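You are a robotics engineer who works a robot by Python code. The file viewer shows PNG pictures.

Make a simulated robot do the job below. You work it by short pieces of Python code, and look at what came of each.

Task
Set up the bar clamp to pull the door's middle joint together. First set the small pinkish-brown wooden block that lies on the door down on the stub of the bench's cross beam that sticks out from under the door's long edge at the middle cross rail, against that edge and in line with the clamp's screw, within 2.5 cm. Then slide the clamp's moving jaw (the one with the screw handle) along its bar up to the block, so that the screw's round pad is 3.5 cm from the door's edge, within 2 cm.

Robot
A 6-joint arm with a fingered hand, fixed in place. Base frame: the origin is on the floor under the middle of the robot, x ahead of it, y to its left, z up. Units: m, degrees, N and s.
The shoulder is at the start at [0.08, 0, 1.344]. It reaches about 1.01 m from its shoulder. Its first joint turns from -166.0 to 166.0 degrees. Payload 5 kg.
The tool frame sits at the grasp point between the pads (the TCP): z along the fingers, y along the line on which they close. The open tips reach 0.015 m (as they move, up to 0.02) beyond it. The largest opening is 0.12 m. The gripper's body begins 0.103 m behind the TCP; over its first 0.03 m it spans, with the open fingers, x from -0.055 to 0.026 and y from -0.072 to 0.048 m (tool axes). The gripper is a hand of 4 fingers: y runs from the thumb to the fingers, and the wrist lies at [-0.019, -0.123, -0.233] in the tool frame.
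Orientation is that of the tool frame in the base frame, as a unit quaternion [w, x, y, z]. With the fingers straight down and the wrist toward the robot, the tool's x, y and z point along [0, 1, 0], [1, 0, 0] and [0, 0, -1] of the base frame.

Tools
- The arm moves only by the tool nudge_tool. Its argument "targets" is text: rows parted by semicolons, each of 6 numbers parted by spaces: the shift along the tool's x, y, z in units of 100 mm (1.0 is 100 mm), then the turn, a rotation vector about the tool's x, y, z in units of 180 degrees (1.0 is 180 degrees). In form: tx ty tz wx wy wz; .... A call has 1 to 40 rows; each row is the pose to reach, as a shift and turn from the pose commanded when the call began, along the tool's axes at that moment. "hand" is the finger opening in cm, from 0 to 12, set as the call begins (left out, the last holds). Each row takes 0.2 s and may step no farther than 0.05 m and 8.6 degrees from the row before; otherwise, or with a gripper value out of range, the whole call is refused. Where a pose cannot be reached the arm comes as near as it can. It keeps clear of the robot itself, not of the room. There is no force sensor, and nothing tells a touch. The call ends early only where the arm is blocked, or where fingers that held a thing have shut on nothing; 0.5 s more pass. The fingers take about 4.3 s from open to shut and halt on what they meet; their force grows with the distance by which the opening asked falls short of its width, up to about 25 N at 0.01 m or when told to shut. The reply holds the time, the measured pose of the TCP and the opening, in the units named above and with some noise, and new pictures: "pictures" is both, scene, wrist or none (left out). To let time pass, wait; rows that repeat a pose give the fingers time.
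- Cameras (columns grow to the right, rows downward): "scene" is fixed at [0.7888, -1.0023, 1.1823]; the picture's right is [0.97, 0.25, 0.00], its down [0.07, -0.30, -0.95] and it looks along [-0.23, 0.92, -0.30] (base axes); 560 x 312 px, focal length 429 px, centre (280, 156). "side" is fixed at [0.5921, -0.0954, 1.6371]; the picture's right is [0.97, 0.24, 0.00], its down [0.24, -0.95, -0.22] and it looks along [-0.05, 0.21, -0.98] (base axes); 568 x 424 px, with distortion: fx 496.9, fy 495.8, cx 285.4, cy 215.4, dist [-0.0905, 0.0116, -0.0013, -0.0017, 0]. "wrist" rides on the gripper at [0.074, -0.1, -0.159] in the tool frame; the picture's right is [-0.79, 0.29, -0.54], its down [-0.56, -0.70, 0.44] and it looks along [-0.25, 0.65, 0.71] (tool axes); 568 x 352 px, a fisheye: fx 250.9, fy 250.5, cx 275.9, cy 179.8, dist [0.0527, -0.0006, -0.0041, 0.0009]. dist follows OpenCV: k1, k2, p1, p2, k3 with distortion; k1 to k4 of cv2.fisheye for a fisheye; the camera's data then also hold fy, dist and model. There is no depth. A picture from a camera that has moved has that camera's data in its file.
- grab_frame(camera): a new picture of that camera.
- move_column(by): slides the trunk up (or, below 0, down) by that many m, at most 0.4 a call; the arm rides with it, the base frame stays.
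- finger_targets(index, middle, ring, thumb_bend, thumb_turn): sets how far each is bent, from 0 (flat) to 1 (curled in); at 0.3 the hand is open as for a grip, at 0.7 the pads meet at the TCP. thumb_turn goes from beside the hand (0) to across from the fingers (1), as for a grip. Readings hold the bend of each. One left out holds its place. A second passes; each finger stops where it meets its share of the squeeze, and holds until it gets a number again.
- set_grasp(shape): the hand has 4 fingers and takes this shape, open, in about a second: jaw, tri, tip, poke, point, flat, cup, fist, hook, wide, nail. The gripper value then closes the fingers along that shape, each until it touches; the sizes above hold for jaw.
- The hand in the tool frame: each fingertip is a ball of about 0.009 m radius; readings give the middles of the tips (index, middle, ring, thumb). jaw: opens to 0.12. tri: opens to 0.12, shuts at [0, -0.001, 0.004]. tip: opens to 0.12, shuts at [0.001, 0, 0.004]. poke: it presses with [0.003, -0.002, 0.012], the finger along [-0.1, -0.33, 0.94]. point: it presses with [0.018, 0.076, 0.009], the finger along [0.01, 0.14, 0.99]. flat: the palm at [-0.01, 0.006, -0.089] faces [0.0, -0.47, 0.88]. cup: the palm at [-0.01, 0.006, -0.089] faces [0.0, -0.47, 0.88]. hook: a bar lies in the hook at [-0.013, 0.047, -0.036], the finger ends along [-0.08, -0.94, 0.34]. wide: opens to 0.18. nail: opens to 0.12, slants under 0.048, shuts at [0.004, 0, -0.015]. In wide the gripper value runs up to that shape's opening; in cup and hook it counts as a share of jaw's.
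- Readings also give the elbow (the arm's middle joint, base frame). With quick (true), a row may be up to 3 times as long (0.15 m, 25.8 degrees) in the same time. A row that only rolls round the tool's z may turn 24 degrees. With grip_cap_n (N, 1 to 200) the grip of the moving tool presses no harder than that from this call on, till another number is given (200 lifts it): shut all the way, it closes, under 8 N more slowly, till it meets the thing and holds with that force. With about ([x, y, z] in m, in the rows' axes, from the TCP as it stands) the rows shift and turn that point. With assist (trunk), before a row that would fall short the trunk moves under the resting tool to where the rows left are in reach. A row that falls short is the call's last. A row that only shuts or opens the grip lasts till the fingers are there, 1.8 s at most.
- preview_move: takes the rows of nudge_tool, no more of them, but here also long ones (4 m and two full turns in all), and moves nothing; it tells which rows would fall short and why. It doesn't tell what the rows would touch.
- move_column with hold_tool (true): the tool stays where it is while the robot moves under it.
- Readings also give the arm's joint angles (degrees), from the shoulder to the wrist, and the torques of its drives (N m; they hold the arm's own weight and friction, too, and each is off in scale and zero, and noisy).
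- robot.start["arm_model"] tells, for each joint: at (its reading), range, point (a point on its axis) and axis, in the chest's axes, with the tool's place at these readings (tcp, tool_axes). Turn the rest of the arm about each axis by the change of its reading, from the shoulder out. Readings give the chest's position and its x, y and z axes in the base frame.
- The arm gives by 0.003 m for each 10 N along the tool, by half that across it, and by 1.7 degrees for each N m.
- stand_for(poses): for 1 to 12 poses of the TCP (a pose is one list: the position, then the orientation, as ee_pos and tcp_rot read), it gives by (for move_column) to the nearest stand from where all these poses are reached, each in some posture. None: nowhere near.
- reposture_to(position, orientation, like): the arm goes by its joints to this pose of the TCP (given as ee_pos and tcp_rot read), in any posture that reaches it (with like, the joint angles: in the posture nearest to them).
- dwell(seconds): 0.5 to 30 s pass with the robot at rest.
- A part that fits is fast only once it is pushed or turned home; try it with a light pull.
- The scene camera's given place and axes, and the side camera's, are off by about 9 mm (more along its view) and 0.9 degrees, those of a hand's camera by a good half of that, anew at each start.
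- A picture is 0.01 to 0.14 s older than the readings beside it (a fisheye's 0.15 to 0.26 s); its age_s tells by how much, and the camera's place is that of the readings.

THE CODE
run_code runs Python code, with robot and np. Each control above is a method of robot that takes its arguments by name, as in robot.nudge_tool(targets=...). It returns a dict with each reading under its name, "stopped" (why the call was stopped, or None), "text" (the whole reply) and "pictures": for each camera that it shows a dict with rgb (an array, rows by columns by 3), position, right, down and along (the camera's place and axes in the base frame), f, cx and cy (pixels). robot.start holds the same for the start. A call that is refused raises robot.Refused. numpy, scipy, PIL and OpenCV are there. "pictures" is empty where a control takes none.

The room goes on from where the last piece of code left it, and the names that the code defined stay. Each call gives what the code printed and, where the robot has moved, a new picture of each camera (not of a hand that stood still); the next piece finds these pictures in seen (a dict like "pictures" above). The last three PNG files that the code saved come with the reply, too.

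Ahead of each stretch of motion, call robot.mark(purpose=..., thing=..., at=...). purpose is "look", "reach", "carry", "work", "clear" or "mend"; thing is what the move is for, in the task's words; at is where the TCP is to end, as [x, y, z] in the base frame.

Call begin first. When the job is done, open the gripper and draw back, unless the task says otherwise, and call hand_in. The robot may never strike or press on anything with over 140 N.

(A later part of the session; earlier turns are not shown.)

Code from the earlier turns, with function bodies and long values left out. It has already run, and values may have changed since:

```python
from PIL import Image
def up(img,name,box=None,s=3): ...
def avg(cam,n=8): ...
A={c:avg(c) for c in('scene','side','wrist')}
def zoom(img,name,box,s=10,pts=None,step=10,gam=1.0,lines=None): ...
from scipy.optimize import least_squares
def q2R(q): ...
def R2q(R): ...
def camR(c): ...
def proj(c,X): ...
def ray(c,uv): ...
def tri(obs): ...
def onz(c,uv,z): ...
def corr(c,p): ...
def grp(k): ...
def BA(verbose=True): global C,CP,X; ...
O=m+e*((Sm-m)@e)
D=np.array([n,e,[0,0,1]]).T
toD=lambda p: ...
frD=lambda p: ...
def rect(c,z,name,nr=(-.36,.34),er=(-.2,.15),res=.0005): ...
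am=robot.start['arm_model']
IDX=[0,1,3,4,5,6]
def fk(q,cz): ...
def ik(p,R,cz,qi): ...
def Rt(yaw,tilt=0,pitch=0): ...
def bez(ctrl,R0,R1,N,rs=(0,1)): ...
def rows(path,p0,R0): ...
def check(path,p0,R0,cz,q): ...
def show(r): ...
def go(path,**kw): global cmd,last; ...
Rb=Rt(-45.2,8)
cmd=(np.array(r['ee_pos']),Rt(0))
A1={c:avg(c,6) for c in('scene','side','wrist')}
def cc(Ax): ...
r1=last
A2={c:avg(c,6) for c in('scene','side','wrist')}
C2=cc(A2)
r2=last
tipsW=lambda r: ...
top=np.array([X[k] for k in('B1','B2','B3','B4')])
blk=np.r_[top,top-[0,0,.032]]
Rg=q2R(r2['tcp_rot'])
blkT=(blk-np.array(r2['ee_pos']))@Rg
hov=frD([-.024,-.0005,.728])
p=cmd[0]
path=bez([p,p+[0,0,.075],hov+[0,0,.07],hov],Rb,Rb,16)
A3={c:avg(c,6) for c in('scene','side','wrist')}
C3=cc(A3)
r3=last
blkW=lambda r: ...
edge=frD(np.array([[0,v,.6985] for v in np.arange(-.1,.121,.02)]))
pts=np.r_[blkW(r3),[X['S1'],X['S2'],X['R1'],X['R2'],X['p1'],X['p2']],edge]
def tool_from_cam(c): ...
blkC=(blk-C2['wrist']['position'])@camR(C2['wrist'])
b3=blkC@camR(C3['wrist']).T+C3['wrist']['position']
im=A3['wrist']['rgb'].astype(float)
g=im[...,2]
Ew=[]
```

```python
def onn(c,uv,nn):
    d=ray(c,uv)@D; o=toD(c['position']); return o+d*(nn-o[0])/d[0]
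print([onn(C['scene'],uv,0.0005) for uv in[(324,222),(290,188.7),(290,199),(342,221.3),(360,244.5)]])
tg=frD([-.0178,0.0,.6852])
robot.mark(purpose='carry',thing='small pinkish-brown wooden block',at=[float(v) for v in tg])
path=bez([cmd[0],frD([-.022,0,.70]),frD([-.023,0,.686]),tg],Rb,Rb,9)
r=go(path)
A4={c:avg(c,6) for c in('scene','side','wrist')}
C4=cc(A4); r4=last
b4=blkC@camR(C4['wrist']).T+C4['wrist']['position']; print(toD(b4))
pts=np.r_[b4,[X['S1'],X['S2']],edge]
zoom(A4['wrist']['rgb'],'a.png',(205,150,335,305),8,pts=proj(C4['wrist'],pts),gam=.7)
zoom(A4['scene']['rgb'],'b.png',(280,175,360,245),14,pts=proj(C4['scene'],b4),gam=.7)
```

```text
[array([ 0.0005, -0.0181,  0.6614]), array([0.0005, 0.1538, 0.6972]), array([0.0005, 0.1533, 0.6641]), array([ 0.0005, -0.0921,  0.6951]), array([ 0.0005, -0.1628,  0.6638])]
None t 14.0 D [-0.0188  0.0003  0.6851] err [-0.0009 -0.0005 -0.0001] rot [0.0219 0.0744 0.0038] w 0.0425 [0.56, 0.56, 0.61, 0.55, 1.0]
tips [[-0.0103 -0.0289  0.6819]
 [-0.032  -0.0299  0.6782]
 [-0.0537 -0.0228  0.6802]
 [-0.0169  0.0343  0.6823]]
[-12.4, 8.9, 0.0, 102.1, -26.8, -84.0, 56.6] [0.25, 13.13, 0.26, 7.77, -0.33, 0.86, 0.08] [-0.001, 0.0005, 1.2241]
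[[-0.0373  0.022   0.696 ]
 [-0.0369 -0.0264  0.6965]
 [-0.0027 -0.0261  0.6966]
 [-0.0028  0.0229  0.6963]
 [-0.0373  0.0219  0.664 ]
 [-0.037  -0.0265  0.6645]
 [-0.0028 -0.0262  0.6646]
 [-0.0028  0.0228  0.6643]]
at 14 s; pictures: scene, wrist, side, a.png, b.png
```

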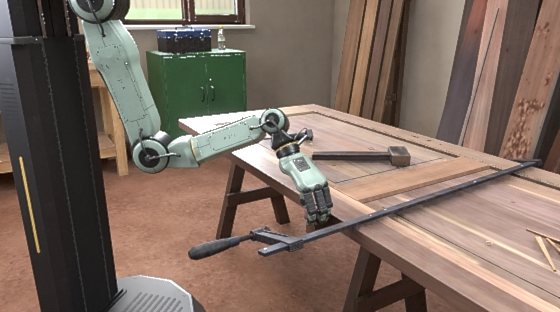

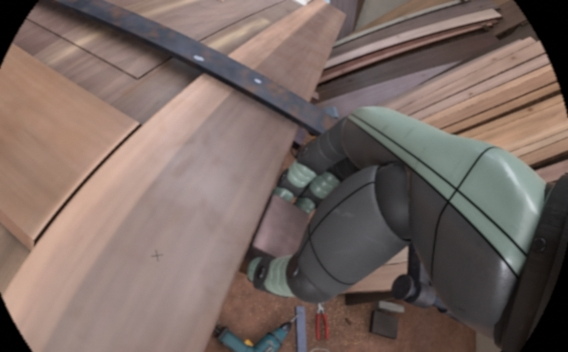

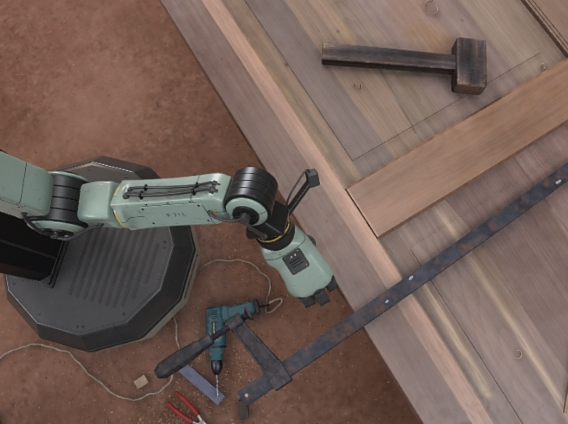

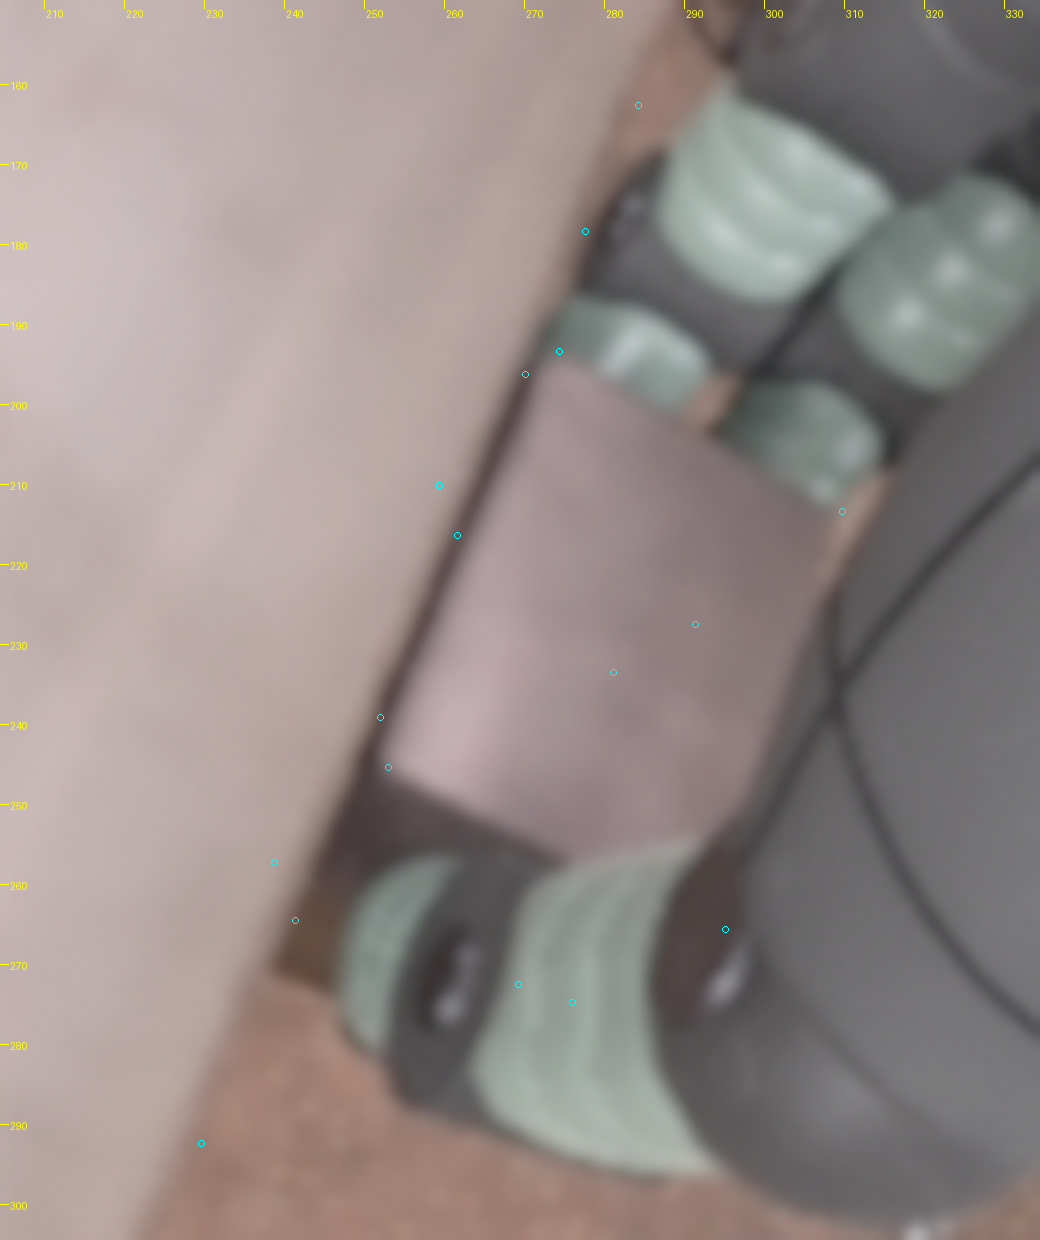

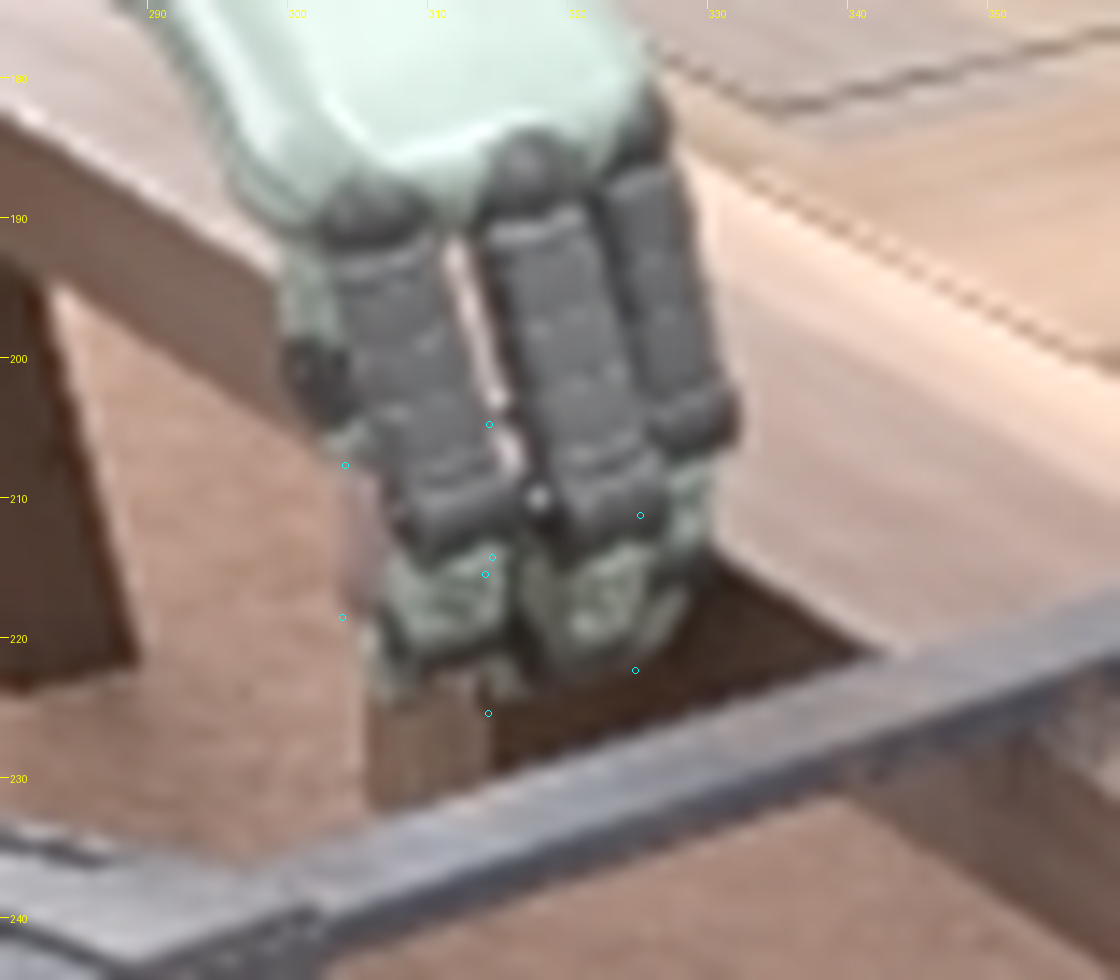

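```python
def crops(items,name,h=12,s=14):
    ims=[]
    for img,(u,v) in items:
        u=int(round(u));v=int(round(v)); zoom(img,'/tmp/t.jpg',(u-h,v-h,u+h,v+h),s,step=5,gam=.8); ims.append(Image.open('/tmp/t.jpg').copy())
    W=ims[0].width; nc=min(5,len(ims)); out=Image.new('RGB',(W*nc,W*((len(ims)+nc-1)//nc)))
    for i,im in enumerate(ims): out.paste(im,(W*(i%nc),W*(i//nc)))
    out.save(name)
xm=onz(C['side'],(326.4,220.6),.6985)
Q=[X['p1'],X['p2'],X['R1'],X['R2'],xm]
items=[]
for c in(C3['wrist'],C4['wrist'],C['side']):
    uv=proj(c,Q); print(uv); items+=[(c['rgb'],p) for p in uv]
crops(items,'a.png')
```

```text
[[240.2068 109.7174]
 [186.0015  90.4361]
 [ 51.2979 261.5223]
 [136.4401 154.7837]
 [150.9476 270.0272]]
[[256.5993  83.6921]
 [196.8319  61.8411]
 [ 32.8746 247.0232]
 [140.3416 125.5933]
 [155.5408 258.8742]]
[[386.612  301.01  ]
 [410.3619 277.1864]
 [345.256  188.3946]
 [377.321  237.2785]
 [326.4    220.6   ]]
at 14 s; pictures: a.png
```

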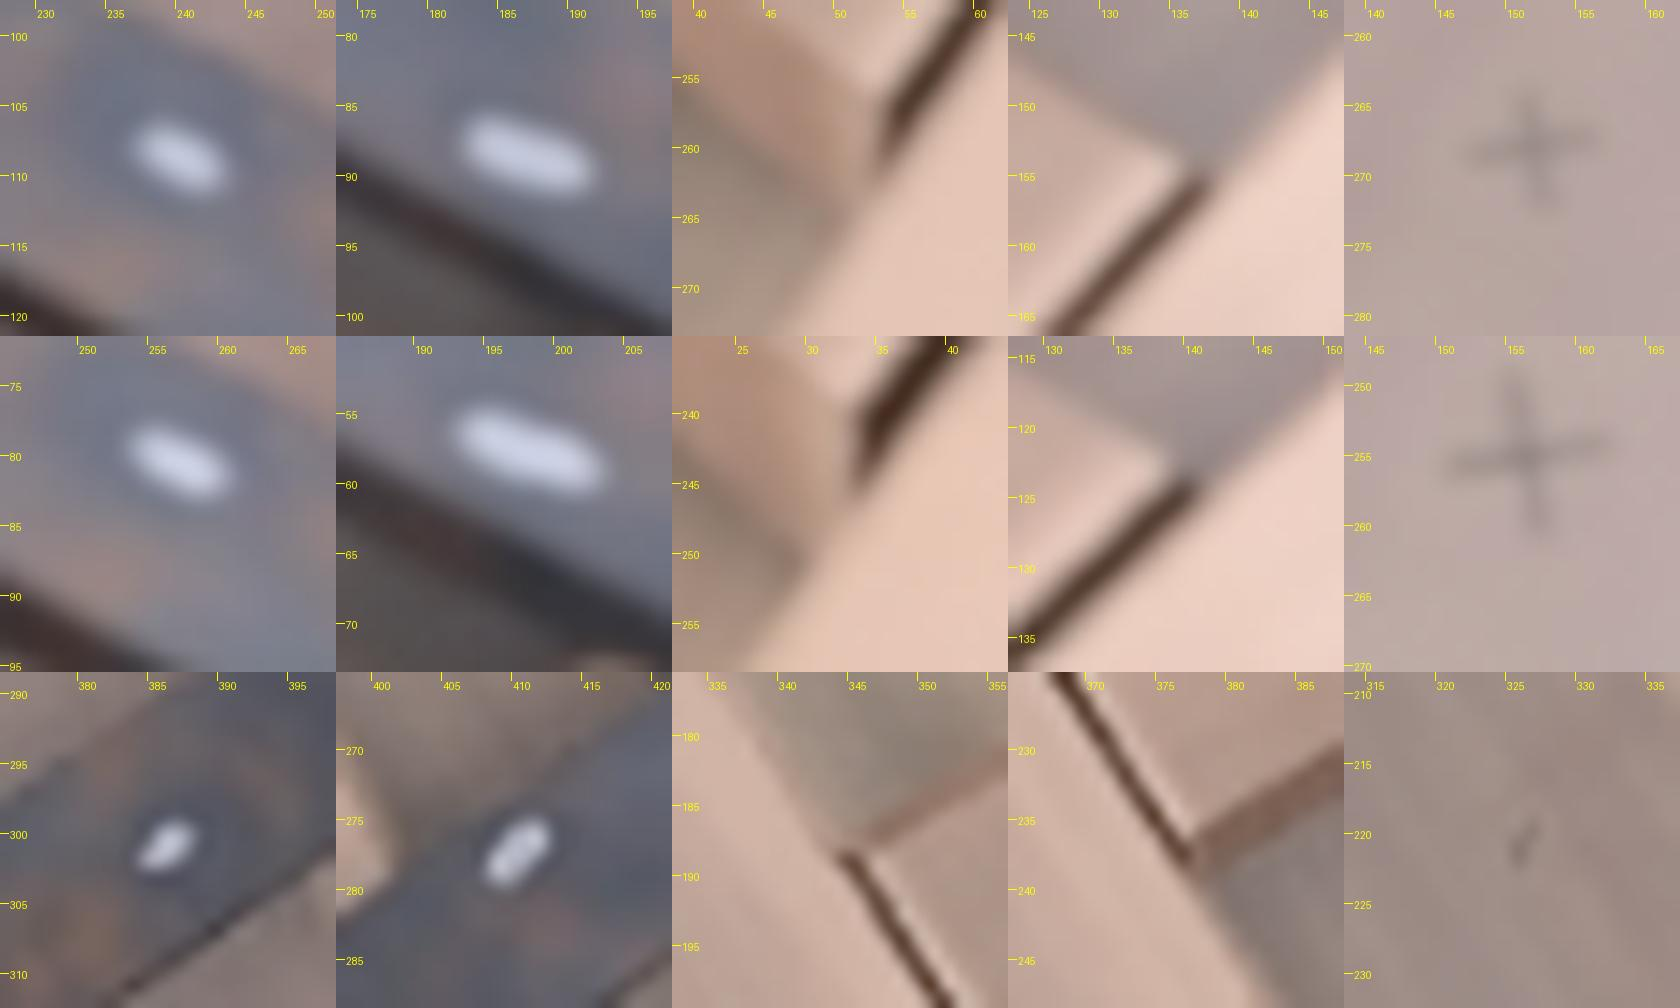

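```python
def pnp(c,Q,uv):
    f=lambda p:np.r_[((proj(corr(c,p),Q)-np.array(uv))/.7).ravel(),p[:3]/.003,p[3:]/np.radians(.15)]
    so=least_squares(f,np.zeros(6),x_scale=.01); c2=corr(c,so.x); print('shift',(c2['position']-c['position'])@D,np.degrees(so.x[3:]),so.cost); return c2
c3=pnp(C3['wrist'],Q,[(239.6,108.7),(187.2,88.6),(53.3,260),(137.3,155.3),(151.8,268.1)])
c4=pnp(C4['wrist'],Q,[(257.3,80.5),(197.5,57.7),(33.7,243.2),(140.5,124.2),(156.5,255)])
for c in(c3,c4): print(toD(blkC@camR(c).T+c['position']))
print([toD(onz(c4,uv,.6985)) for uv in[(285.8,153),(271.5,190.5),(260,217),(249.5,242),(238.5,269),(222,304)]])
print([toD(onz(c4,uv,.6935)) for uv in[(272.5,196),(251.7,245)]])
print('pad',toD(tri([(C['side'],(248.8,313)),(c3,(369,294.5))])))
```

```text
shift [-0.      0.0014  0.0008] [-0.116  -0.0131  0.0463] 5.94913156909438
shift [-0.0005  0.0015 -0.0013] [-0.1852 -0.0299  0.0694] 8.020714012057823
[[-0.0408  0.0237  0.7376]
 [-0.0406 -0.0247  0.7378]
 [-0.0064 -0.0245  0.738 ]
 [-0.0063  0.0245  0.7379]
 [-0.0408  0.0237  0.7056]
 [-0.0406 -0.0247  0.7058]
 [-0.0064 -0.0245  0.706 ]
 [-0.0063  0.0245  0.7059]]
[[-0.0379  0.0241  0.6945]
 [-0.0377 -0.0243  0.6948]
 [-0.0035 -0.024   0.6949]
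 [-0.0034  0.0249  0.6948]
 [-0.0379  0.0241  0.6625]
 [-0.0377 -0.0243  0.6628]
 [-0.0035 -0.0241  0.6629]
 [-0.0034  0.0249  0.6628]]
[array([ 0.0017, -0.068 ,  0.6985]), array([ 0.0004, -0.0223,  0.6985]), array([0.0006, 0.0041, 0.6985]), array([0.0006, 0.0256, 0.6985]), array([0.0003, 0.0462, 0.6985]), array([0.0013, 0.0709, 0.6985])]
[array([-0.0031, -0.0219,  0.6935]), array([-0.0027,  0.0244,  0.6935])]
pad [-0.1689 -0.0111  0.6769]
at 14 s; pictures: none, as the robot has not moved
```

```python
tg=frD([-.0150,0.0,.6848])
robot.mark(purpose='carry',thing='small pinkish-brown wooden block',at=[float(v) for v in tg])
r=go(bez([cmd[0],tg],Rb,Rb,2),pictures='wrist')
zoom(r['pictures']['wrist']['rgb'],'a.png',(205,150,335,305),6,gam=.7)
robot.mark(purpose='clear',thing='small pinkish-brown wooden block',at=[float(v) for v in tg])
r=go([cmd],hand=6.4)
A5={c:avg(c,6) for c in('scene','wrist')}
zoom(A5['wrist']['rgb'],'b.png',(205,150,335,305),6,gam=.7)
zoom(A5['scene']['rgb'],'c.png',(280,175,360,245),12,gam=.7)
```

```text
None t 14.6 D [-0.0164 -0.0003  0.6851] err [-0.0008 -0.0013  0.0003] rot [-0.1489 -0.1257  0.0356] w 0.0426 [0.56, 0.56, 0.61, 0.55, 1.0]
tips [[-0.0069 -0.0295  0.6818]
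 [-0.0306 -0.0311  0.6785]
 [-0.0514 -0.0235  0.6804]
 [-0.0165  0.0335  0.6821]]
[-12.5, 9.2, 0.0, 101.7, -27.0, -84.0, 56.7] [-1.61, 13.85, 0.11, 7.3, 0.68, 1.47, 0.19] [-0.0022, -0.0004, 1.2251]
None t 16.3 D [-0.0152 -0.0001  0.6833] err [-0.0001 -0.0002 -0.0015] rot [ 0.0624 -0.0387  0.0503] w 0.0658 [0.46, 0.49, 0.49, 0.48, 1.0]
tips [[-0.006  -0.0458  0.6794]
 [-0.0293 -0.041   0.6758]
 [-0.0501 -0.0412  0.6784]
 [-0.0147  0.0419  0.6806]]
[-12.5, 9.2, 0.0, 101.4, -26.9, -83.8, 57.0] [0.14, 15.64, -0.09, 9.72, -0.48, 1.38, 0.03] [-0.0002, -0.0001, 1.2233]
at 16 s; pictures: scene, wrist, side, a.png, b.png, c.png
```

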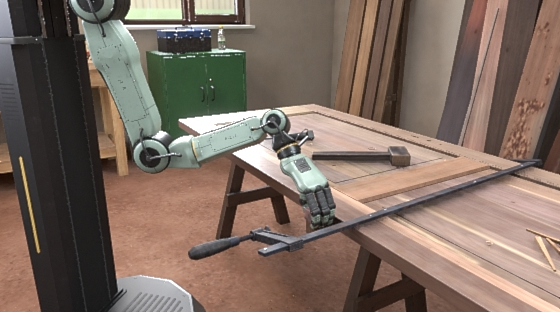

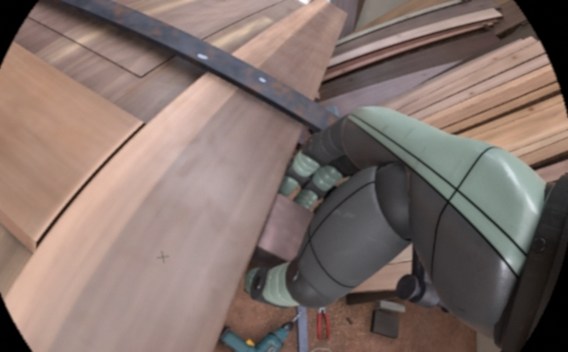

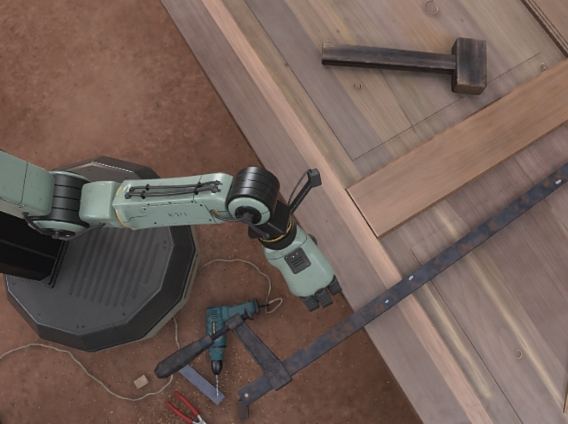

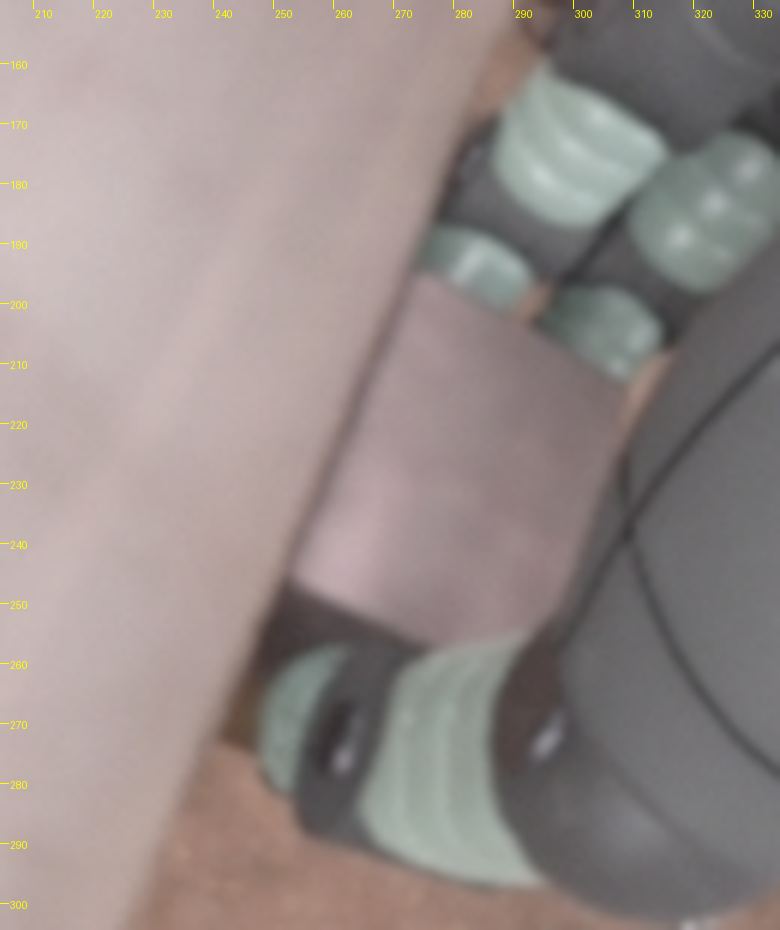

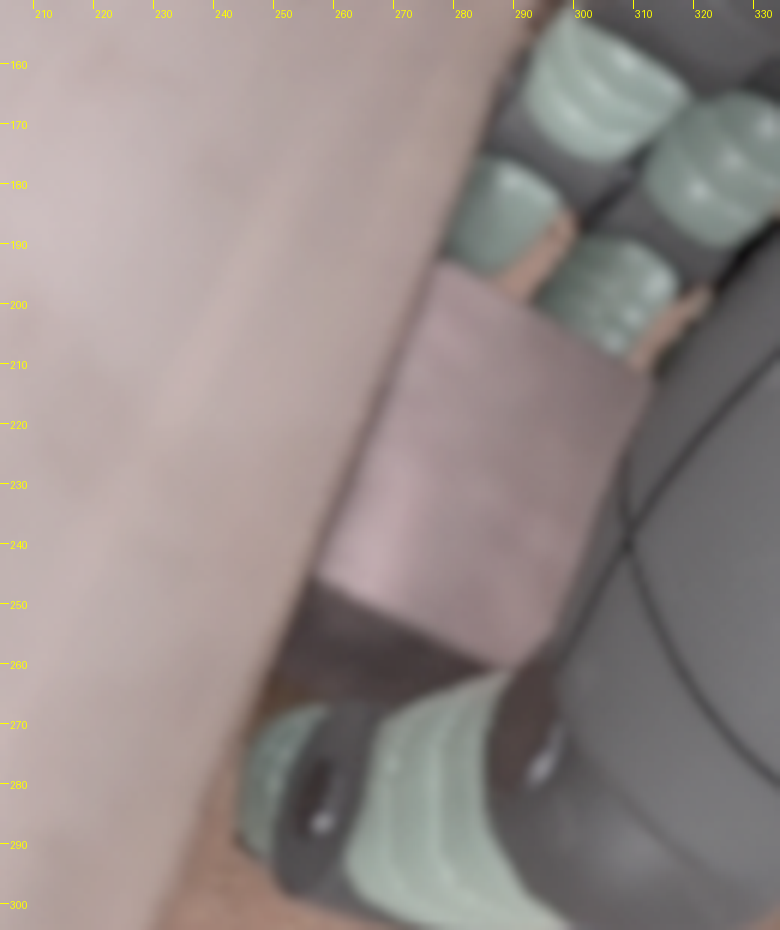

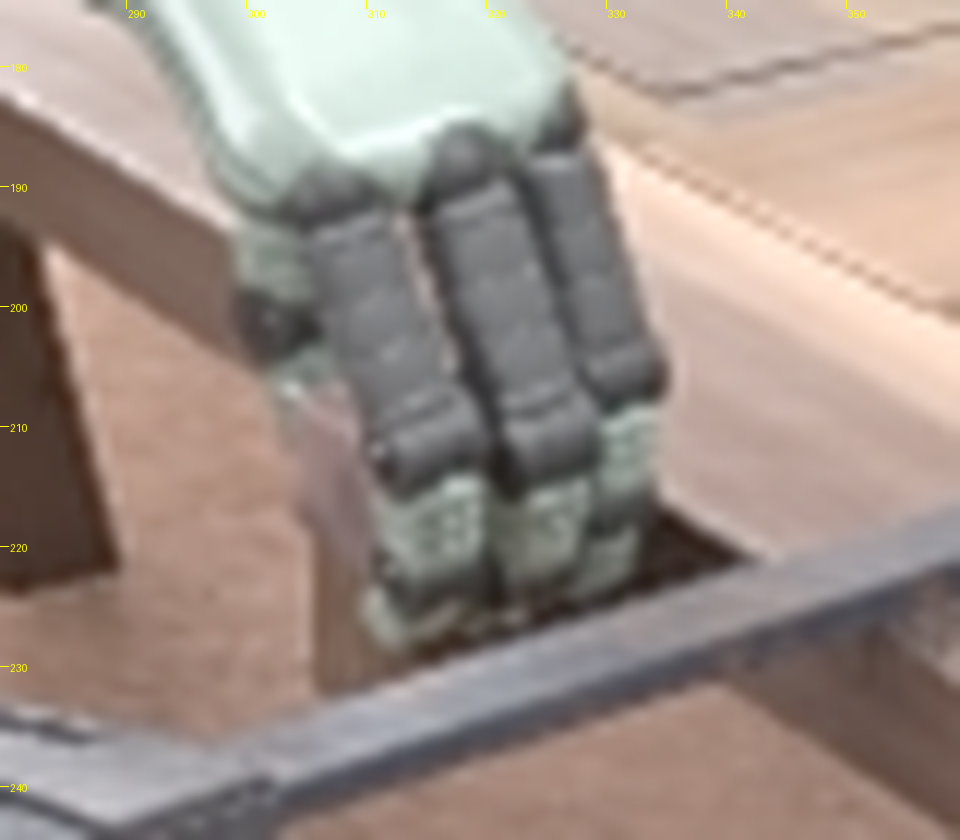

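```python
def onplane(c,uv,p,nv):
    d=ray(c,uv)@D; o=toD(c['position']); return o+d*((p-o)@nv)/(d@nv)
nv=np.array([-.01,np.sin(np.radians(12)),np.cos(np.radians(12))]); pJ=toD(X['J1'])
for nm,uv in dict(armF0=(243.5,322),armF1=(279,360),armB0=(230.5,330),armB1=(264,372.5)).items(): print(nm,onplane(C['side'],uv,pJ,nv))
pB=toD(X['E2'])
bar=[onplane(C['side'],uv,pB,nv) for uv in[(237,391),(282,361.3),(353.5,311.5),(455,241.5),(566,161.5)]]
print(np.array(bar)); bar=np.array(bar); print(np.degrees(np.polyfit(bar[:,0],bar[:,1],1)[0]))
Rj=Rt(55,-12)
gj=frD([-.190,-.068,.6945]); prej=gj-Rj[:,2]*.05
p=cmd[0]
path=bez([p,p-Rb[:,2]*.11+frD([-.015,0,0])-O,prej-Rj[:,2]*.06,prej],Rb,Rj,24,(.17,1))
check(path,*cmd,1.224,np.array([last['joint angles'][i] for i in IDX]))
```

```text
armF0 [-0.1852 -0.0213  0.6898]
armF1 [-0.1632 -0.1139  0.7097]
armB0 [-0.2134 -0.0217  0.6896]
armB1 [-0.1975 -0.1189  0.7104]
[[-0.2559 -0.1224  0.7042]
 [-0.1599 -0.1189  0.7044]
 [-0.0007 -0.1102  0.7042]
 [ 0.239  -0.1006  0.7046]
 [ 0.5374 -0.0865  0.7046]]
2.6003262895606203
[-0.0153 -0.      0.686 ] [-13.   9. 102. -27. -84.  57.] 0.0 0.001 0.0
[-0.0164 -0.      0.6895] [-12.   9. 102. -27. -85.  56.] 0.0 0.004 0.0
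[-0.0183 -0.0001  0.6949] [-12.   9. 103. -27. -85.  56.] 0.0 0.006 0.0
[-0.0211 -0.0004  0.7021] [-12.   9. 105. -27. -86.  55.] 0.0 0.008 0.0
[-0.0252 -0.0009  0.7105] [-12.   9. 106. -26. -88.  54.] 0.0 0.009 0.0
[-0.0307 -0.0019  0.7199] [-11.   9. 108. -26. -89.  53.] 0.0 0.011 0.0
[-0.0378 -0.0032  0.7298] [-10.   8. 111. -24. -88.  47.] 0.0 0.012 4.4
[-0.0465 -0.0051  0.7396] [ -8.   7. 114. -21. -87.  39.] 0.0 0.013 6.6
[-0.0568 -0.0076  0.749 ] [ -5.   6. 117. -17. -86.  30.] 0.0 0.014 7.0
[-0.0685 -0.0106  0.7576] [ -2.   5. 119. -12. -85.  21.] 0.0 0.015 7.3
[-0.0813 -0.014   0.7649] [  1.   4. 121.  -6. -85.  11.] 0.0 0.015 7.5
[-0.0949 -0.018   0.771 ] [  5.   4. 123.   0. -85.   0.] 0.0 0.015 7.6
[-0.1091 -0.0222  0.7754] [  9.   4. 124.   6. -86. -10.] 0.0 0.015 7.6
[-0.1233 -0.0268  0.7783] [ 13.   4. 124.  13. -88. -19.] 0.0 0.015 7.5
[-0.1373 -0.0314  0.7795] [ 17.   5. 123.  18. -90. -29.] 0.0 0.015 7.3
[-0.1506 -0.0362  0.7789] [ 20.   6. 123.  23. -93. -37.] 0.0 0.014 7.0
[-0.1628 -0.0409  0.7766] [ 23.   7. 121.  27. -95. -45.] 0.0 0.013 6.6
[-0.1734 -0.0453  0.7725] [ 25.   8. 119.  31. -97. -52.] 0.0 0.012 6.0
[-0.1818 -0.0493  0.7668] [ 27.   8. 118.  33. -99. -58.] 0.0 0.011 5.4
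[-0.1875 -0.0527  0.7602] [  28.    9.  116.   35. -101.  -64.] 0.0 0.009 4.7
[-0.1906 -0.0551  0.7536] [  29.   10.  114.   36. -101.  -68.] 0.0 0.008 3.8
[-0.1917 -0.0567  0.7481] [  29.   10.  112.   36. -102.  -71.] 0.0 0.006 2.9
[-0.1919 -0.0575  0.7446] [  29.   10.  111.   36. -102.  -73.] 0.0 0.004 1.8
[-0.1918 -0.0578  0.7434] [  29.   10.  111.   37. -102.  -74.] 0.0 0.001 0.6
at 16 s; pictures: none, as the robot has not moved
```

```python
Rj=Rt(56,-12)
gj=frD([-.190,-.068,.695]); prej=gj-Rj[:,2]*.045
p=cmd[0]
path=bez([p,p-Rb[:,2]*.11+frD([-.015,0,0])-O,prej-Rj[:,2]*.05,prej],Rb,Rj,23,(.17,1))
pv=robot.preview_move(targets=rows(path,*cmd)); print(pv['text'])
assert 'every row is in reach' in pv['text']
robot.mark(purpose='reach',thing="clamp's moving jaw",at=[float(v) for v in gj])
r=go(path)
A6={c:avg(c,6) for c in('scene','side','wrist')}
C6=cc(A6); r6=last
arm=frD(np.array([[-0.1852,-0.0213,0.6898],[-0.1632,-0.1139,0.7097],[-0.2134,-0.0217,0.6896],[-0.1975,-0.1189,0.7104]]))
pts=np.r_[arm,[X[k] for k in('J1','J2','riv','E1','E2','S1','S2')],tipsW(r6)+Rj[:,2]*.045]
zoom(A6['wrist']['rgb'],'a.png',(100,60,400,352),4,pts=proj(C6['wrist'],pts),gam=.7,step=20)
zoom(A6['scene']['rgb'],'b.png',(230,175,350,265),10,pts=proj(C6['scene'],pts),gam=.7)
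rect(C6['side'],.693,'c.png',nr=(-.36,.14))
```

```text
every row is in reach
fingertips at the last pose, as now bent (base frame): [[0.564, -0.081, 0.731], [0.58, -0.097, 0.736], [0.596, -0.107, 0.745], [0.521, -0.157, 0.735]]
None t 21.2 D [-0.1903 -0.0591  0.7379] err [ 0.0013  0.0009 -0.0011] rot [-0.3326 -0.1333  0.1726] w 0.0632 [0.49, 0.49, 0.49, 0.49, 1.0]
tips [[-0.1526 -0.0446  0.7309]
 [-0.1471 -0.0667  0.736 ]
 [-0.1433 -0.085   0.7456]
 [-0.2314 -0.0677  0.7349]]
[29.3, 10.5, 0.0, 109.9, 37.0, -101.9, -75.3] [0.58, 13.51, 0.15, 8.32, 1.27, 0.66, 0.14] [-0.0001, -0.0001, 1.2233]
at 21 s; pictures: scene, wrist, side, a.png, b.png, c.png
```

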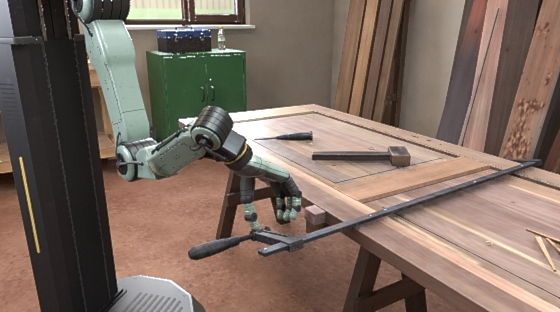

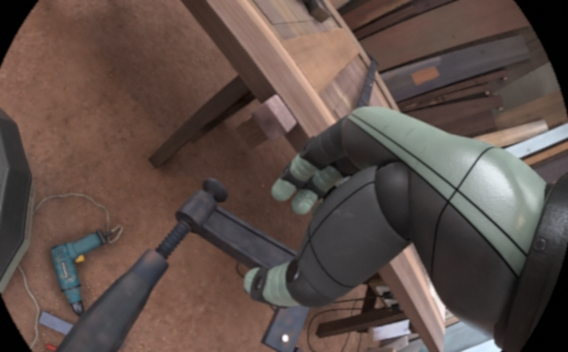

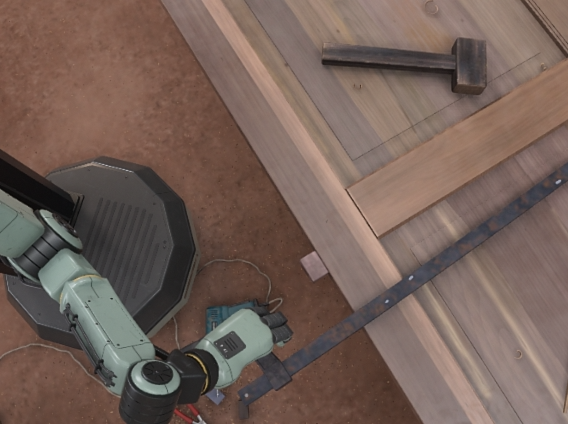

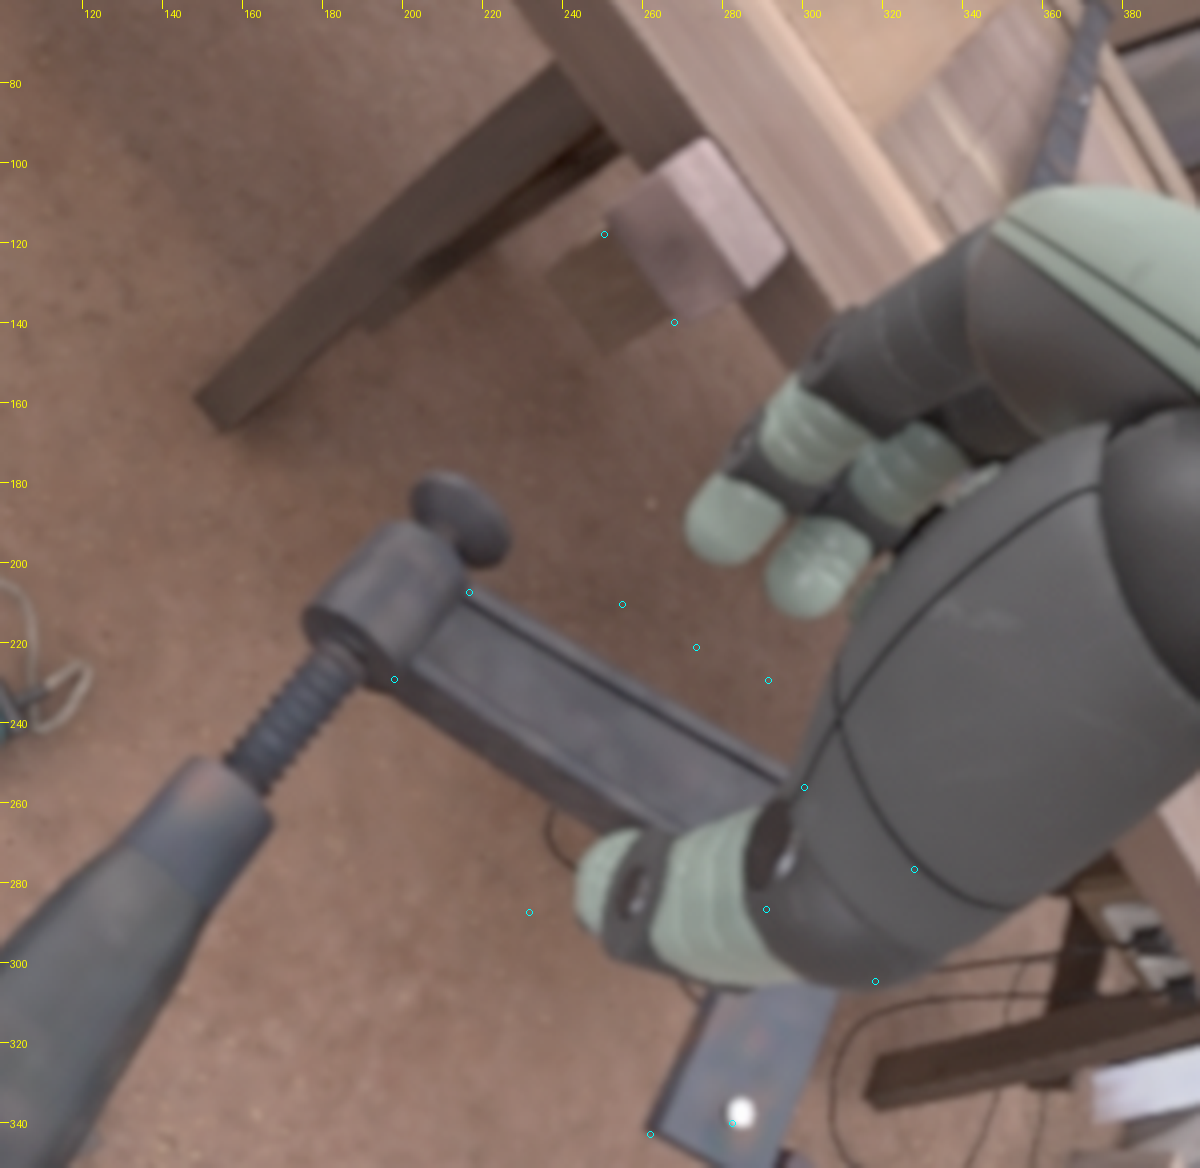

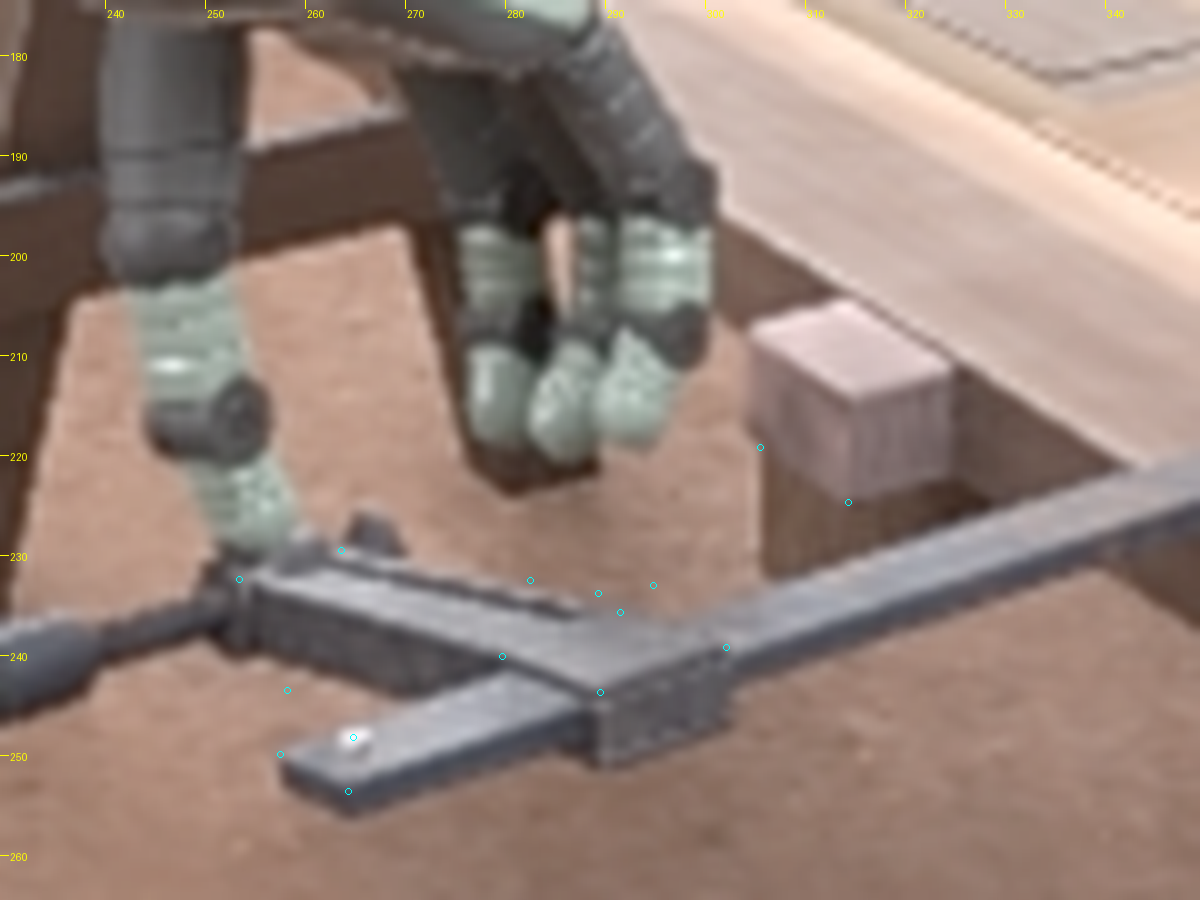

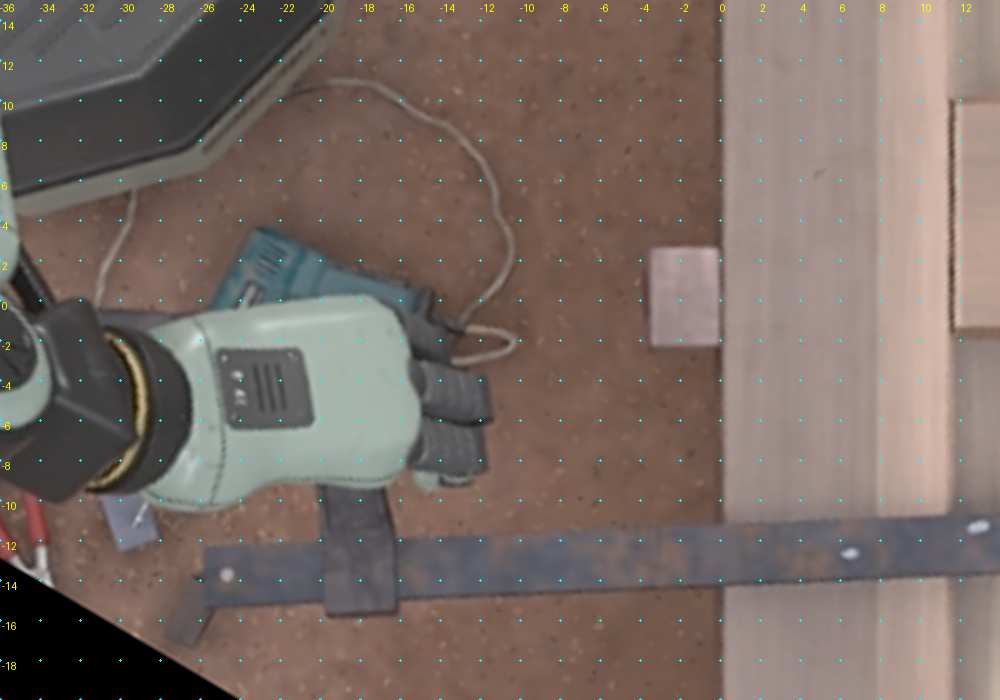

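```python
gj=frD([-.1895,-.068,.6958])
robot.mark(purpose='reach',thing="clamp's moving jaw",at=[float(v) for v in gj])
r=go(bez([cmd[0],gj],Rj,Rj,5),hand=5.4)
r=go([cmd],hand=2.0,grip_cap_n=25)
A7={c:avg(c,6) for c in('scene','side','wrist')}
C7=cc(A7); r7=last
zoom(A7['wrist']['rgb'],'a.png',(140,40,400,352),4,gam=.7,step=20)
zoom(A7['scene']['rgb'],'b.png',(230,175,350,265),10,gam=.7)
rect(C7['side'],.693,'c.png',nr=(-.36,.14))
print('pad',toD(tri([(C['side'],(248.8,313)),(c3,(369,294.5)),(C6['wrist'],(215.3,188.5))])))
```

```text
None t 22.5 D [-0.1889 -0.0686  0.6944] err [ 0.0009 -0.     -0.0014] rot [-0.1904 -0.0576  0.1577] w 0.0534 [0.52, 0.52, 0.52, 0.52, 1.0]
tips [[-0.1544 -0.0555  0.6881]
 [-0.1503 -0.076   0.6927]
 [-0.1465 -0.0955  0.7023]
 [-0.2255 -0.0763  0.6912]]
[29.3, 9.7, 0.0, 103.3, 36.3, -96.0, -79.7] [1.38, 13.57, 0.27, 9.01, 1.42, 0.56, 0.06] [-0.0, 0.0, 1.2233]
None t 24.0 D [-0.189  -0.0687  0.6945] err [ 0.0009 -0.0001 -0.0013] rot [-0.2134 -0.0647 -0.0602] w 0.0251 [0.63, 0.62, 0.61, 0.61, 1.0]
tips [[-0.1708 -0.0577  0.6887]
 [-0.165  -0.0806  0.6932]
 [-0.1608 -0.0998  0.7019]
 [-0.2112 -0.073   0.692 ]]
[29.3, 9.7, 0.0, 103.3, 36.3, -96.0, -79.9] [1.0, 14.23, 0.15, 8.66, 1.42, 0.67, 0.15] [-0.0, 0.0, 1.2233]
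pad [-0.1673 -0.0104  0.6799]
at 24 s; pictures: scene, wrist, side, a.png, b.png, c.png
```

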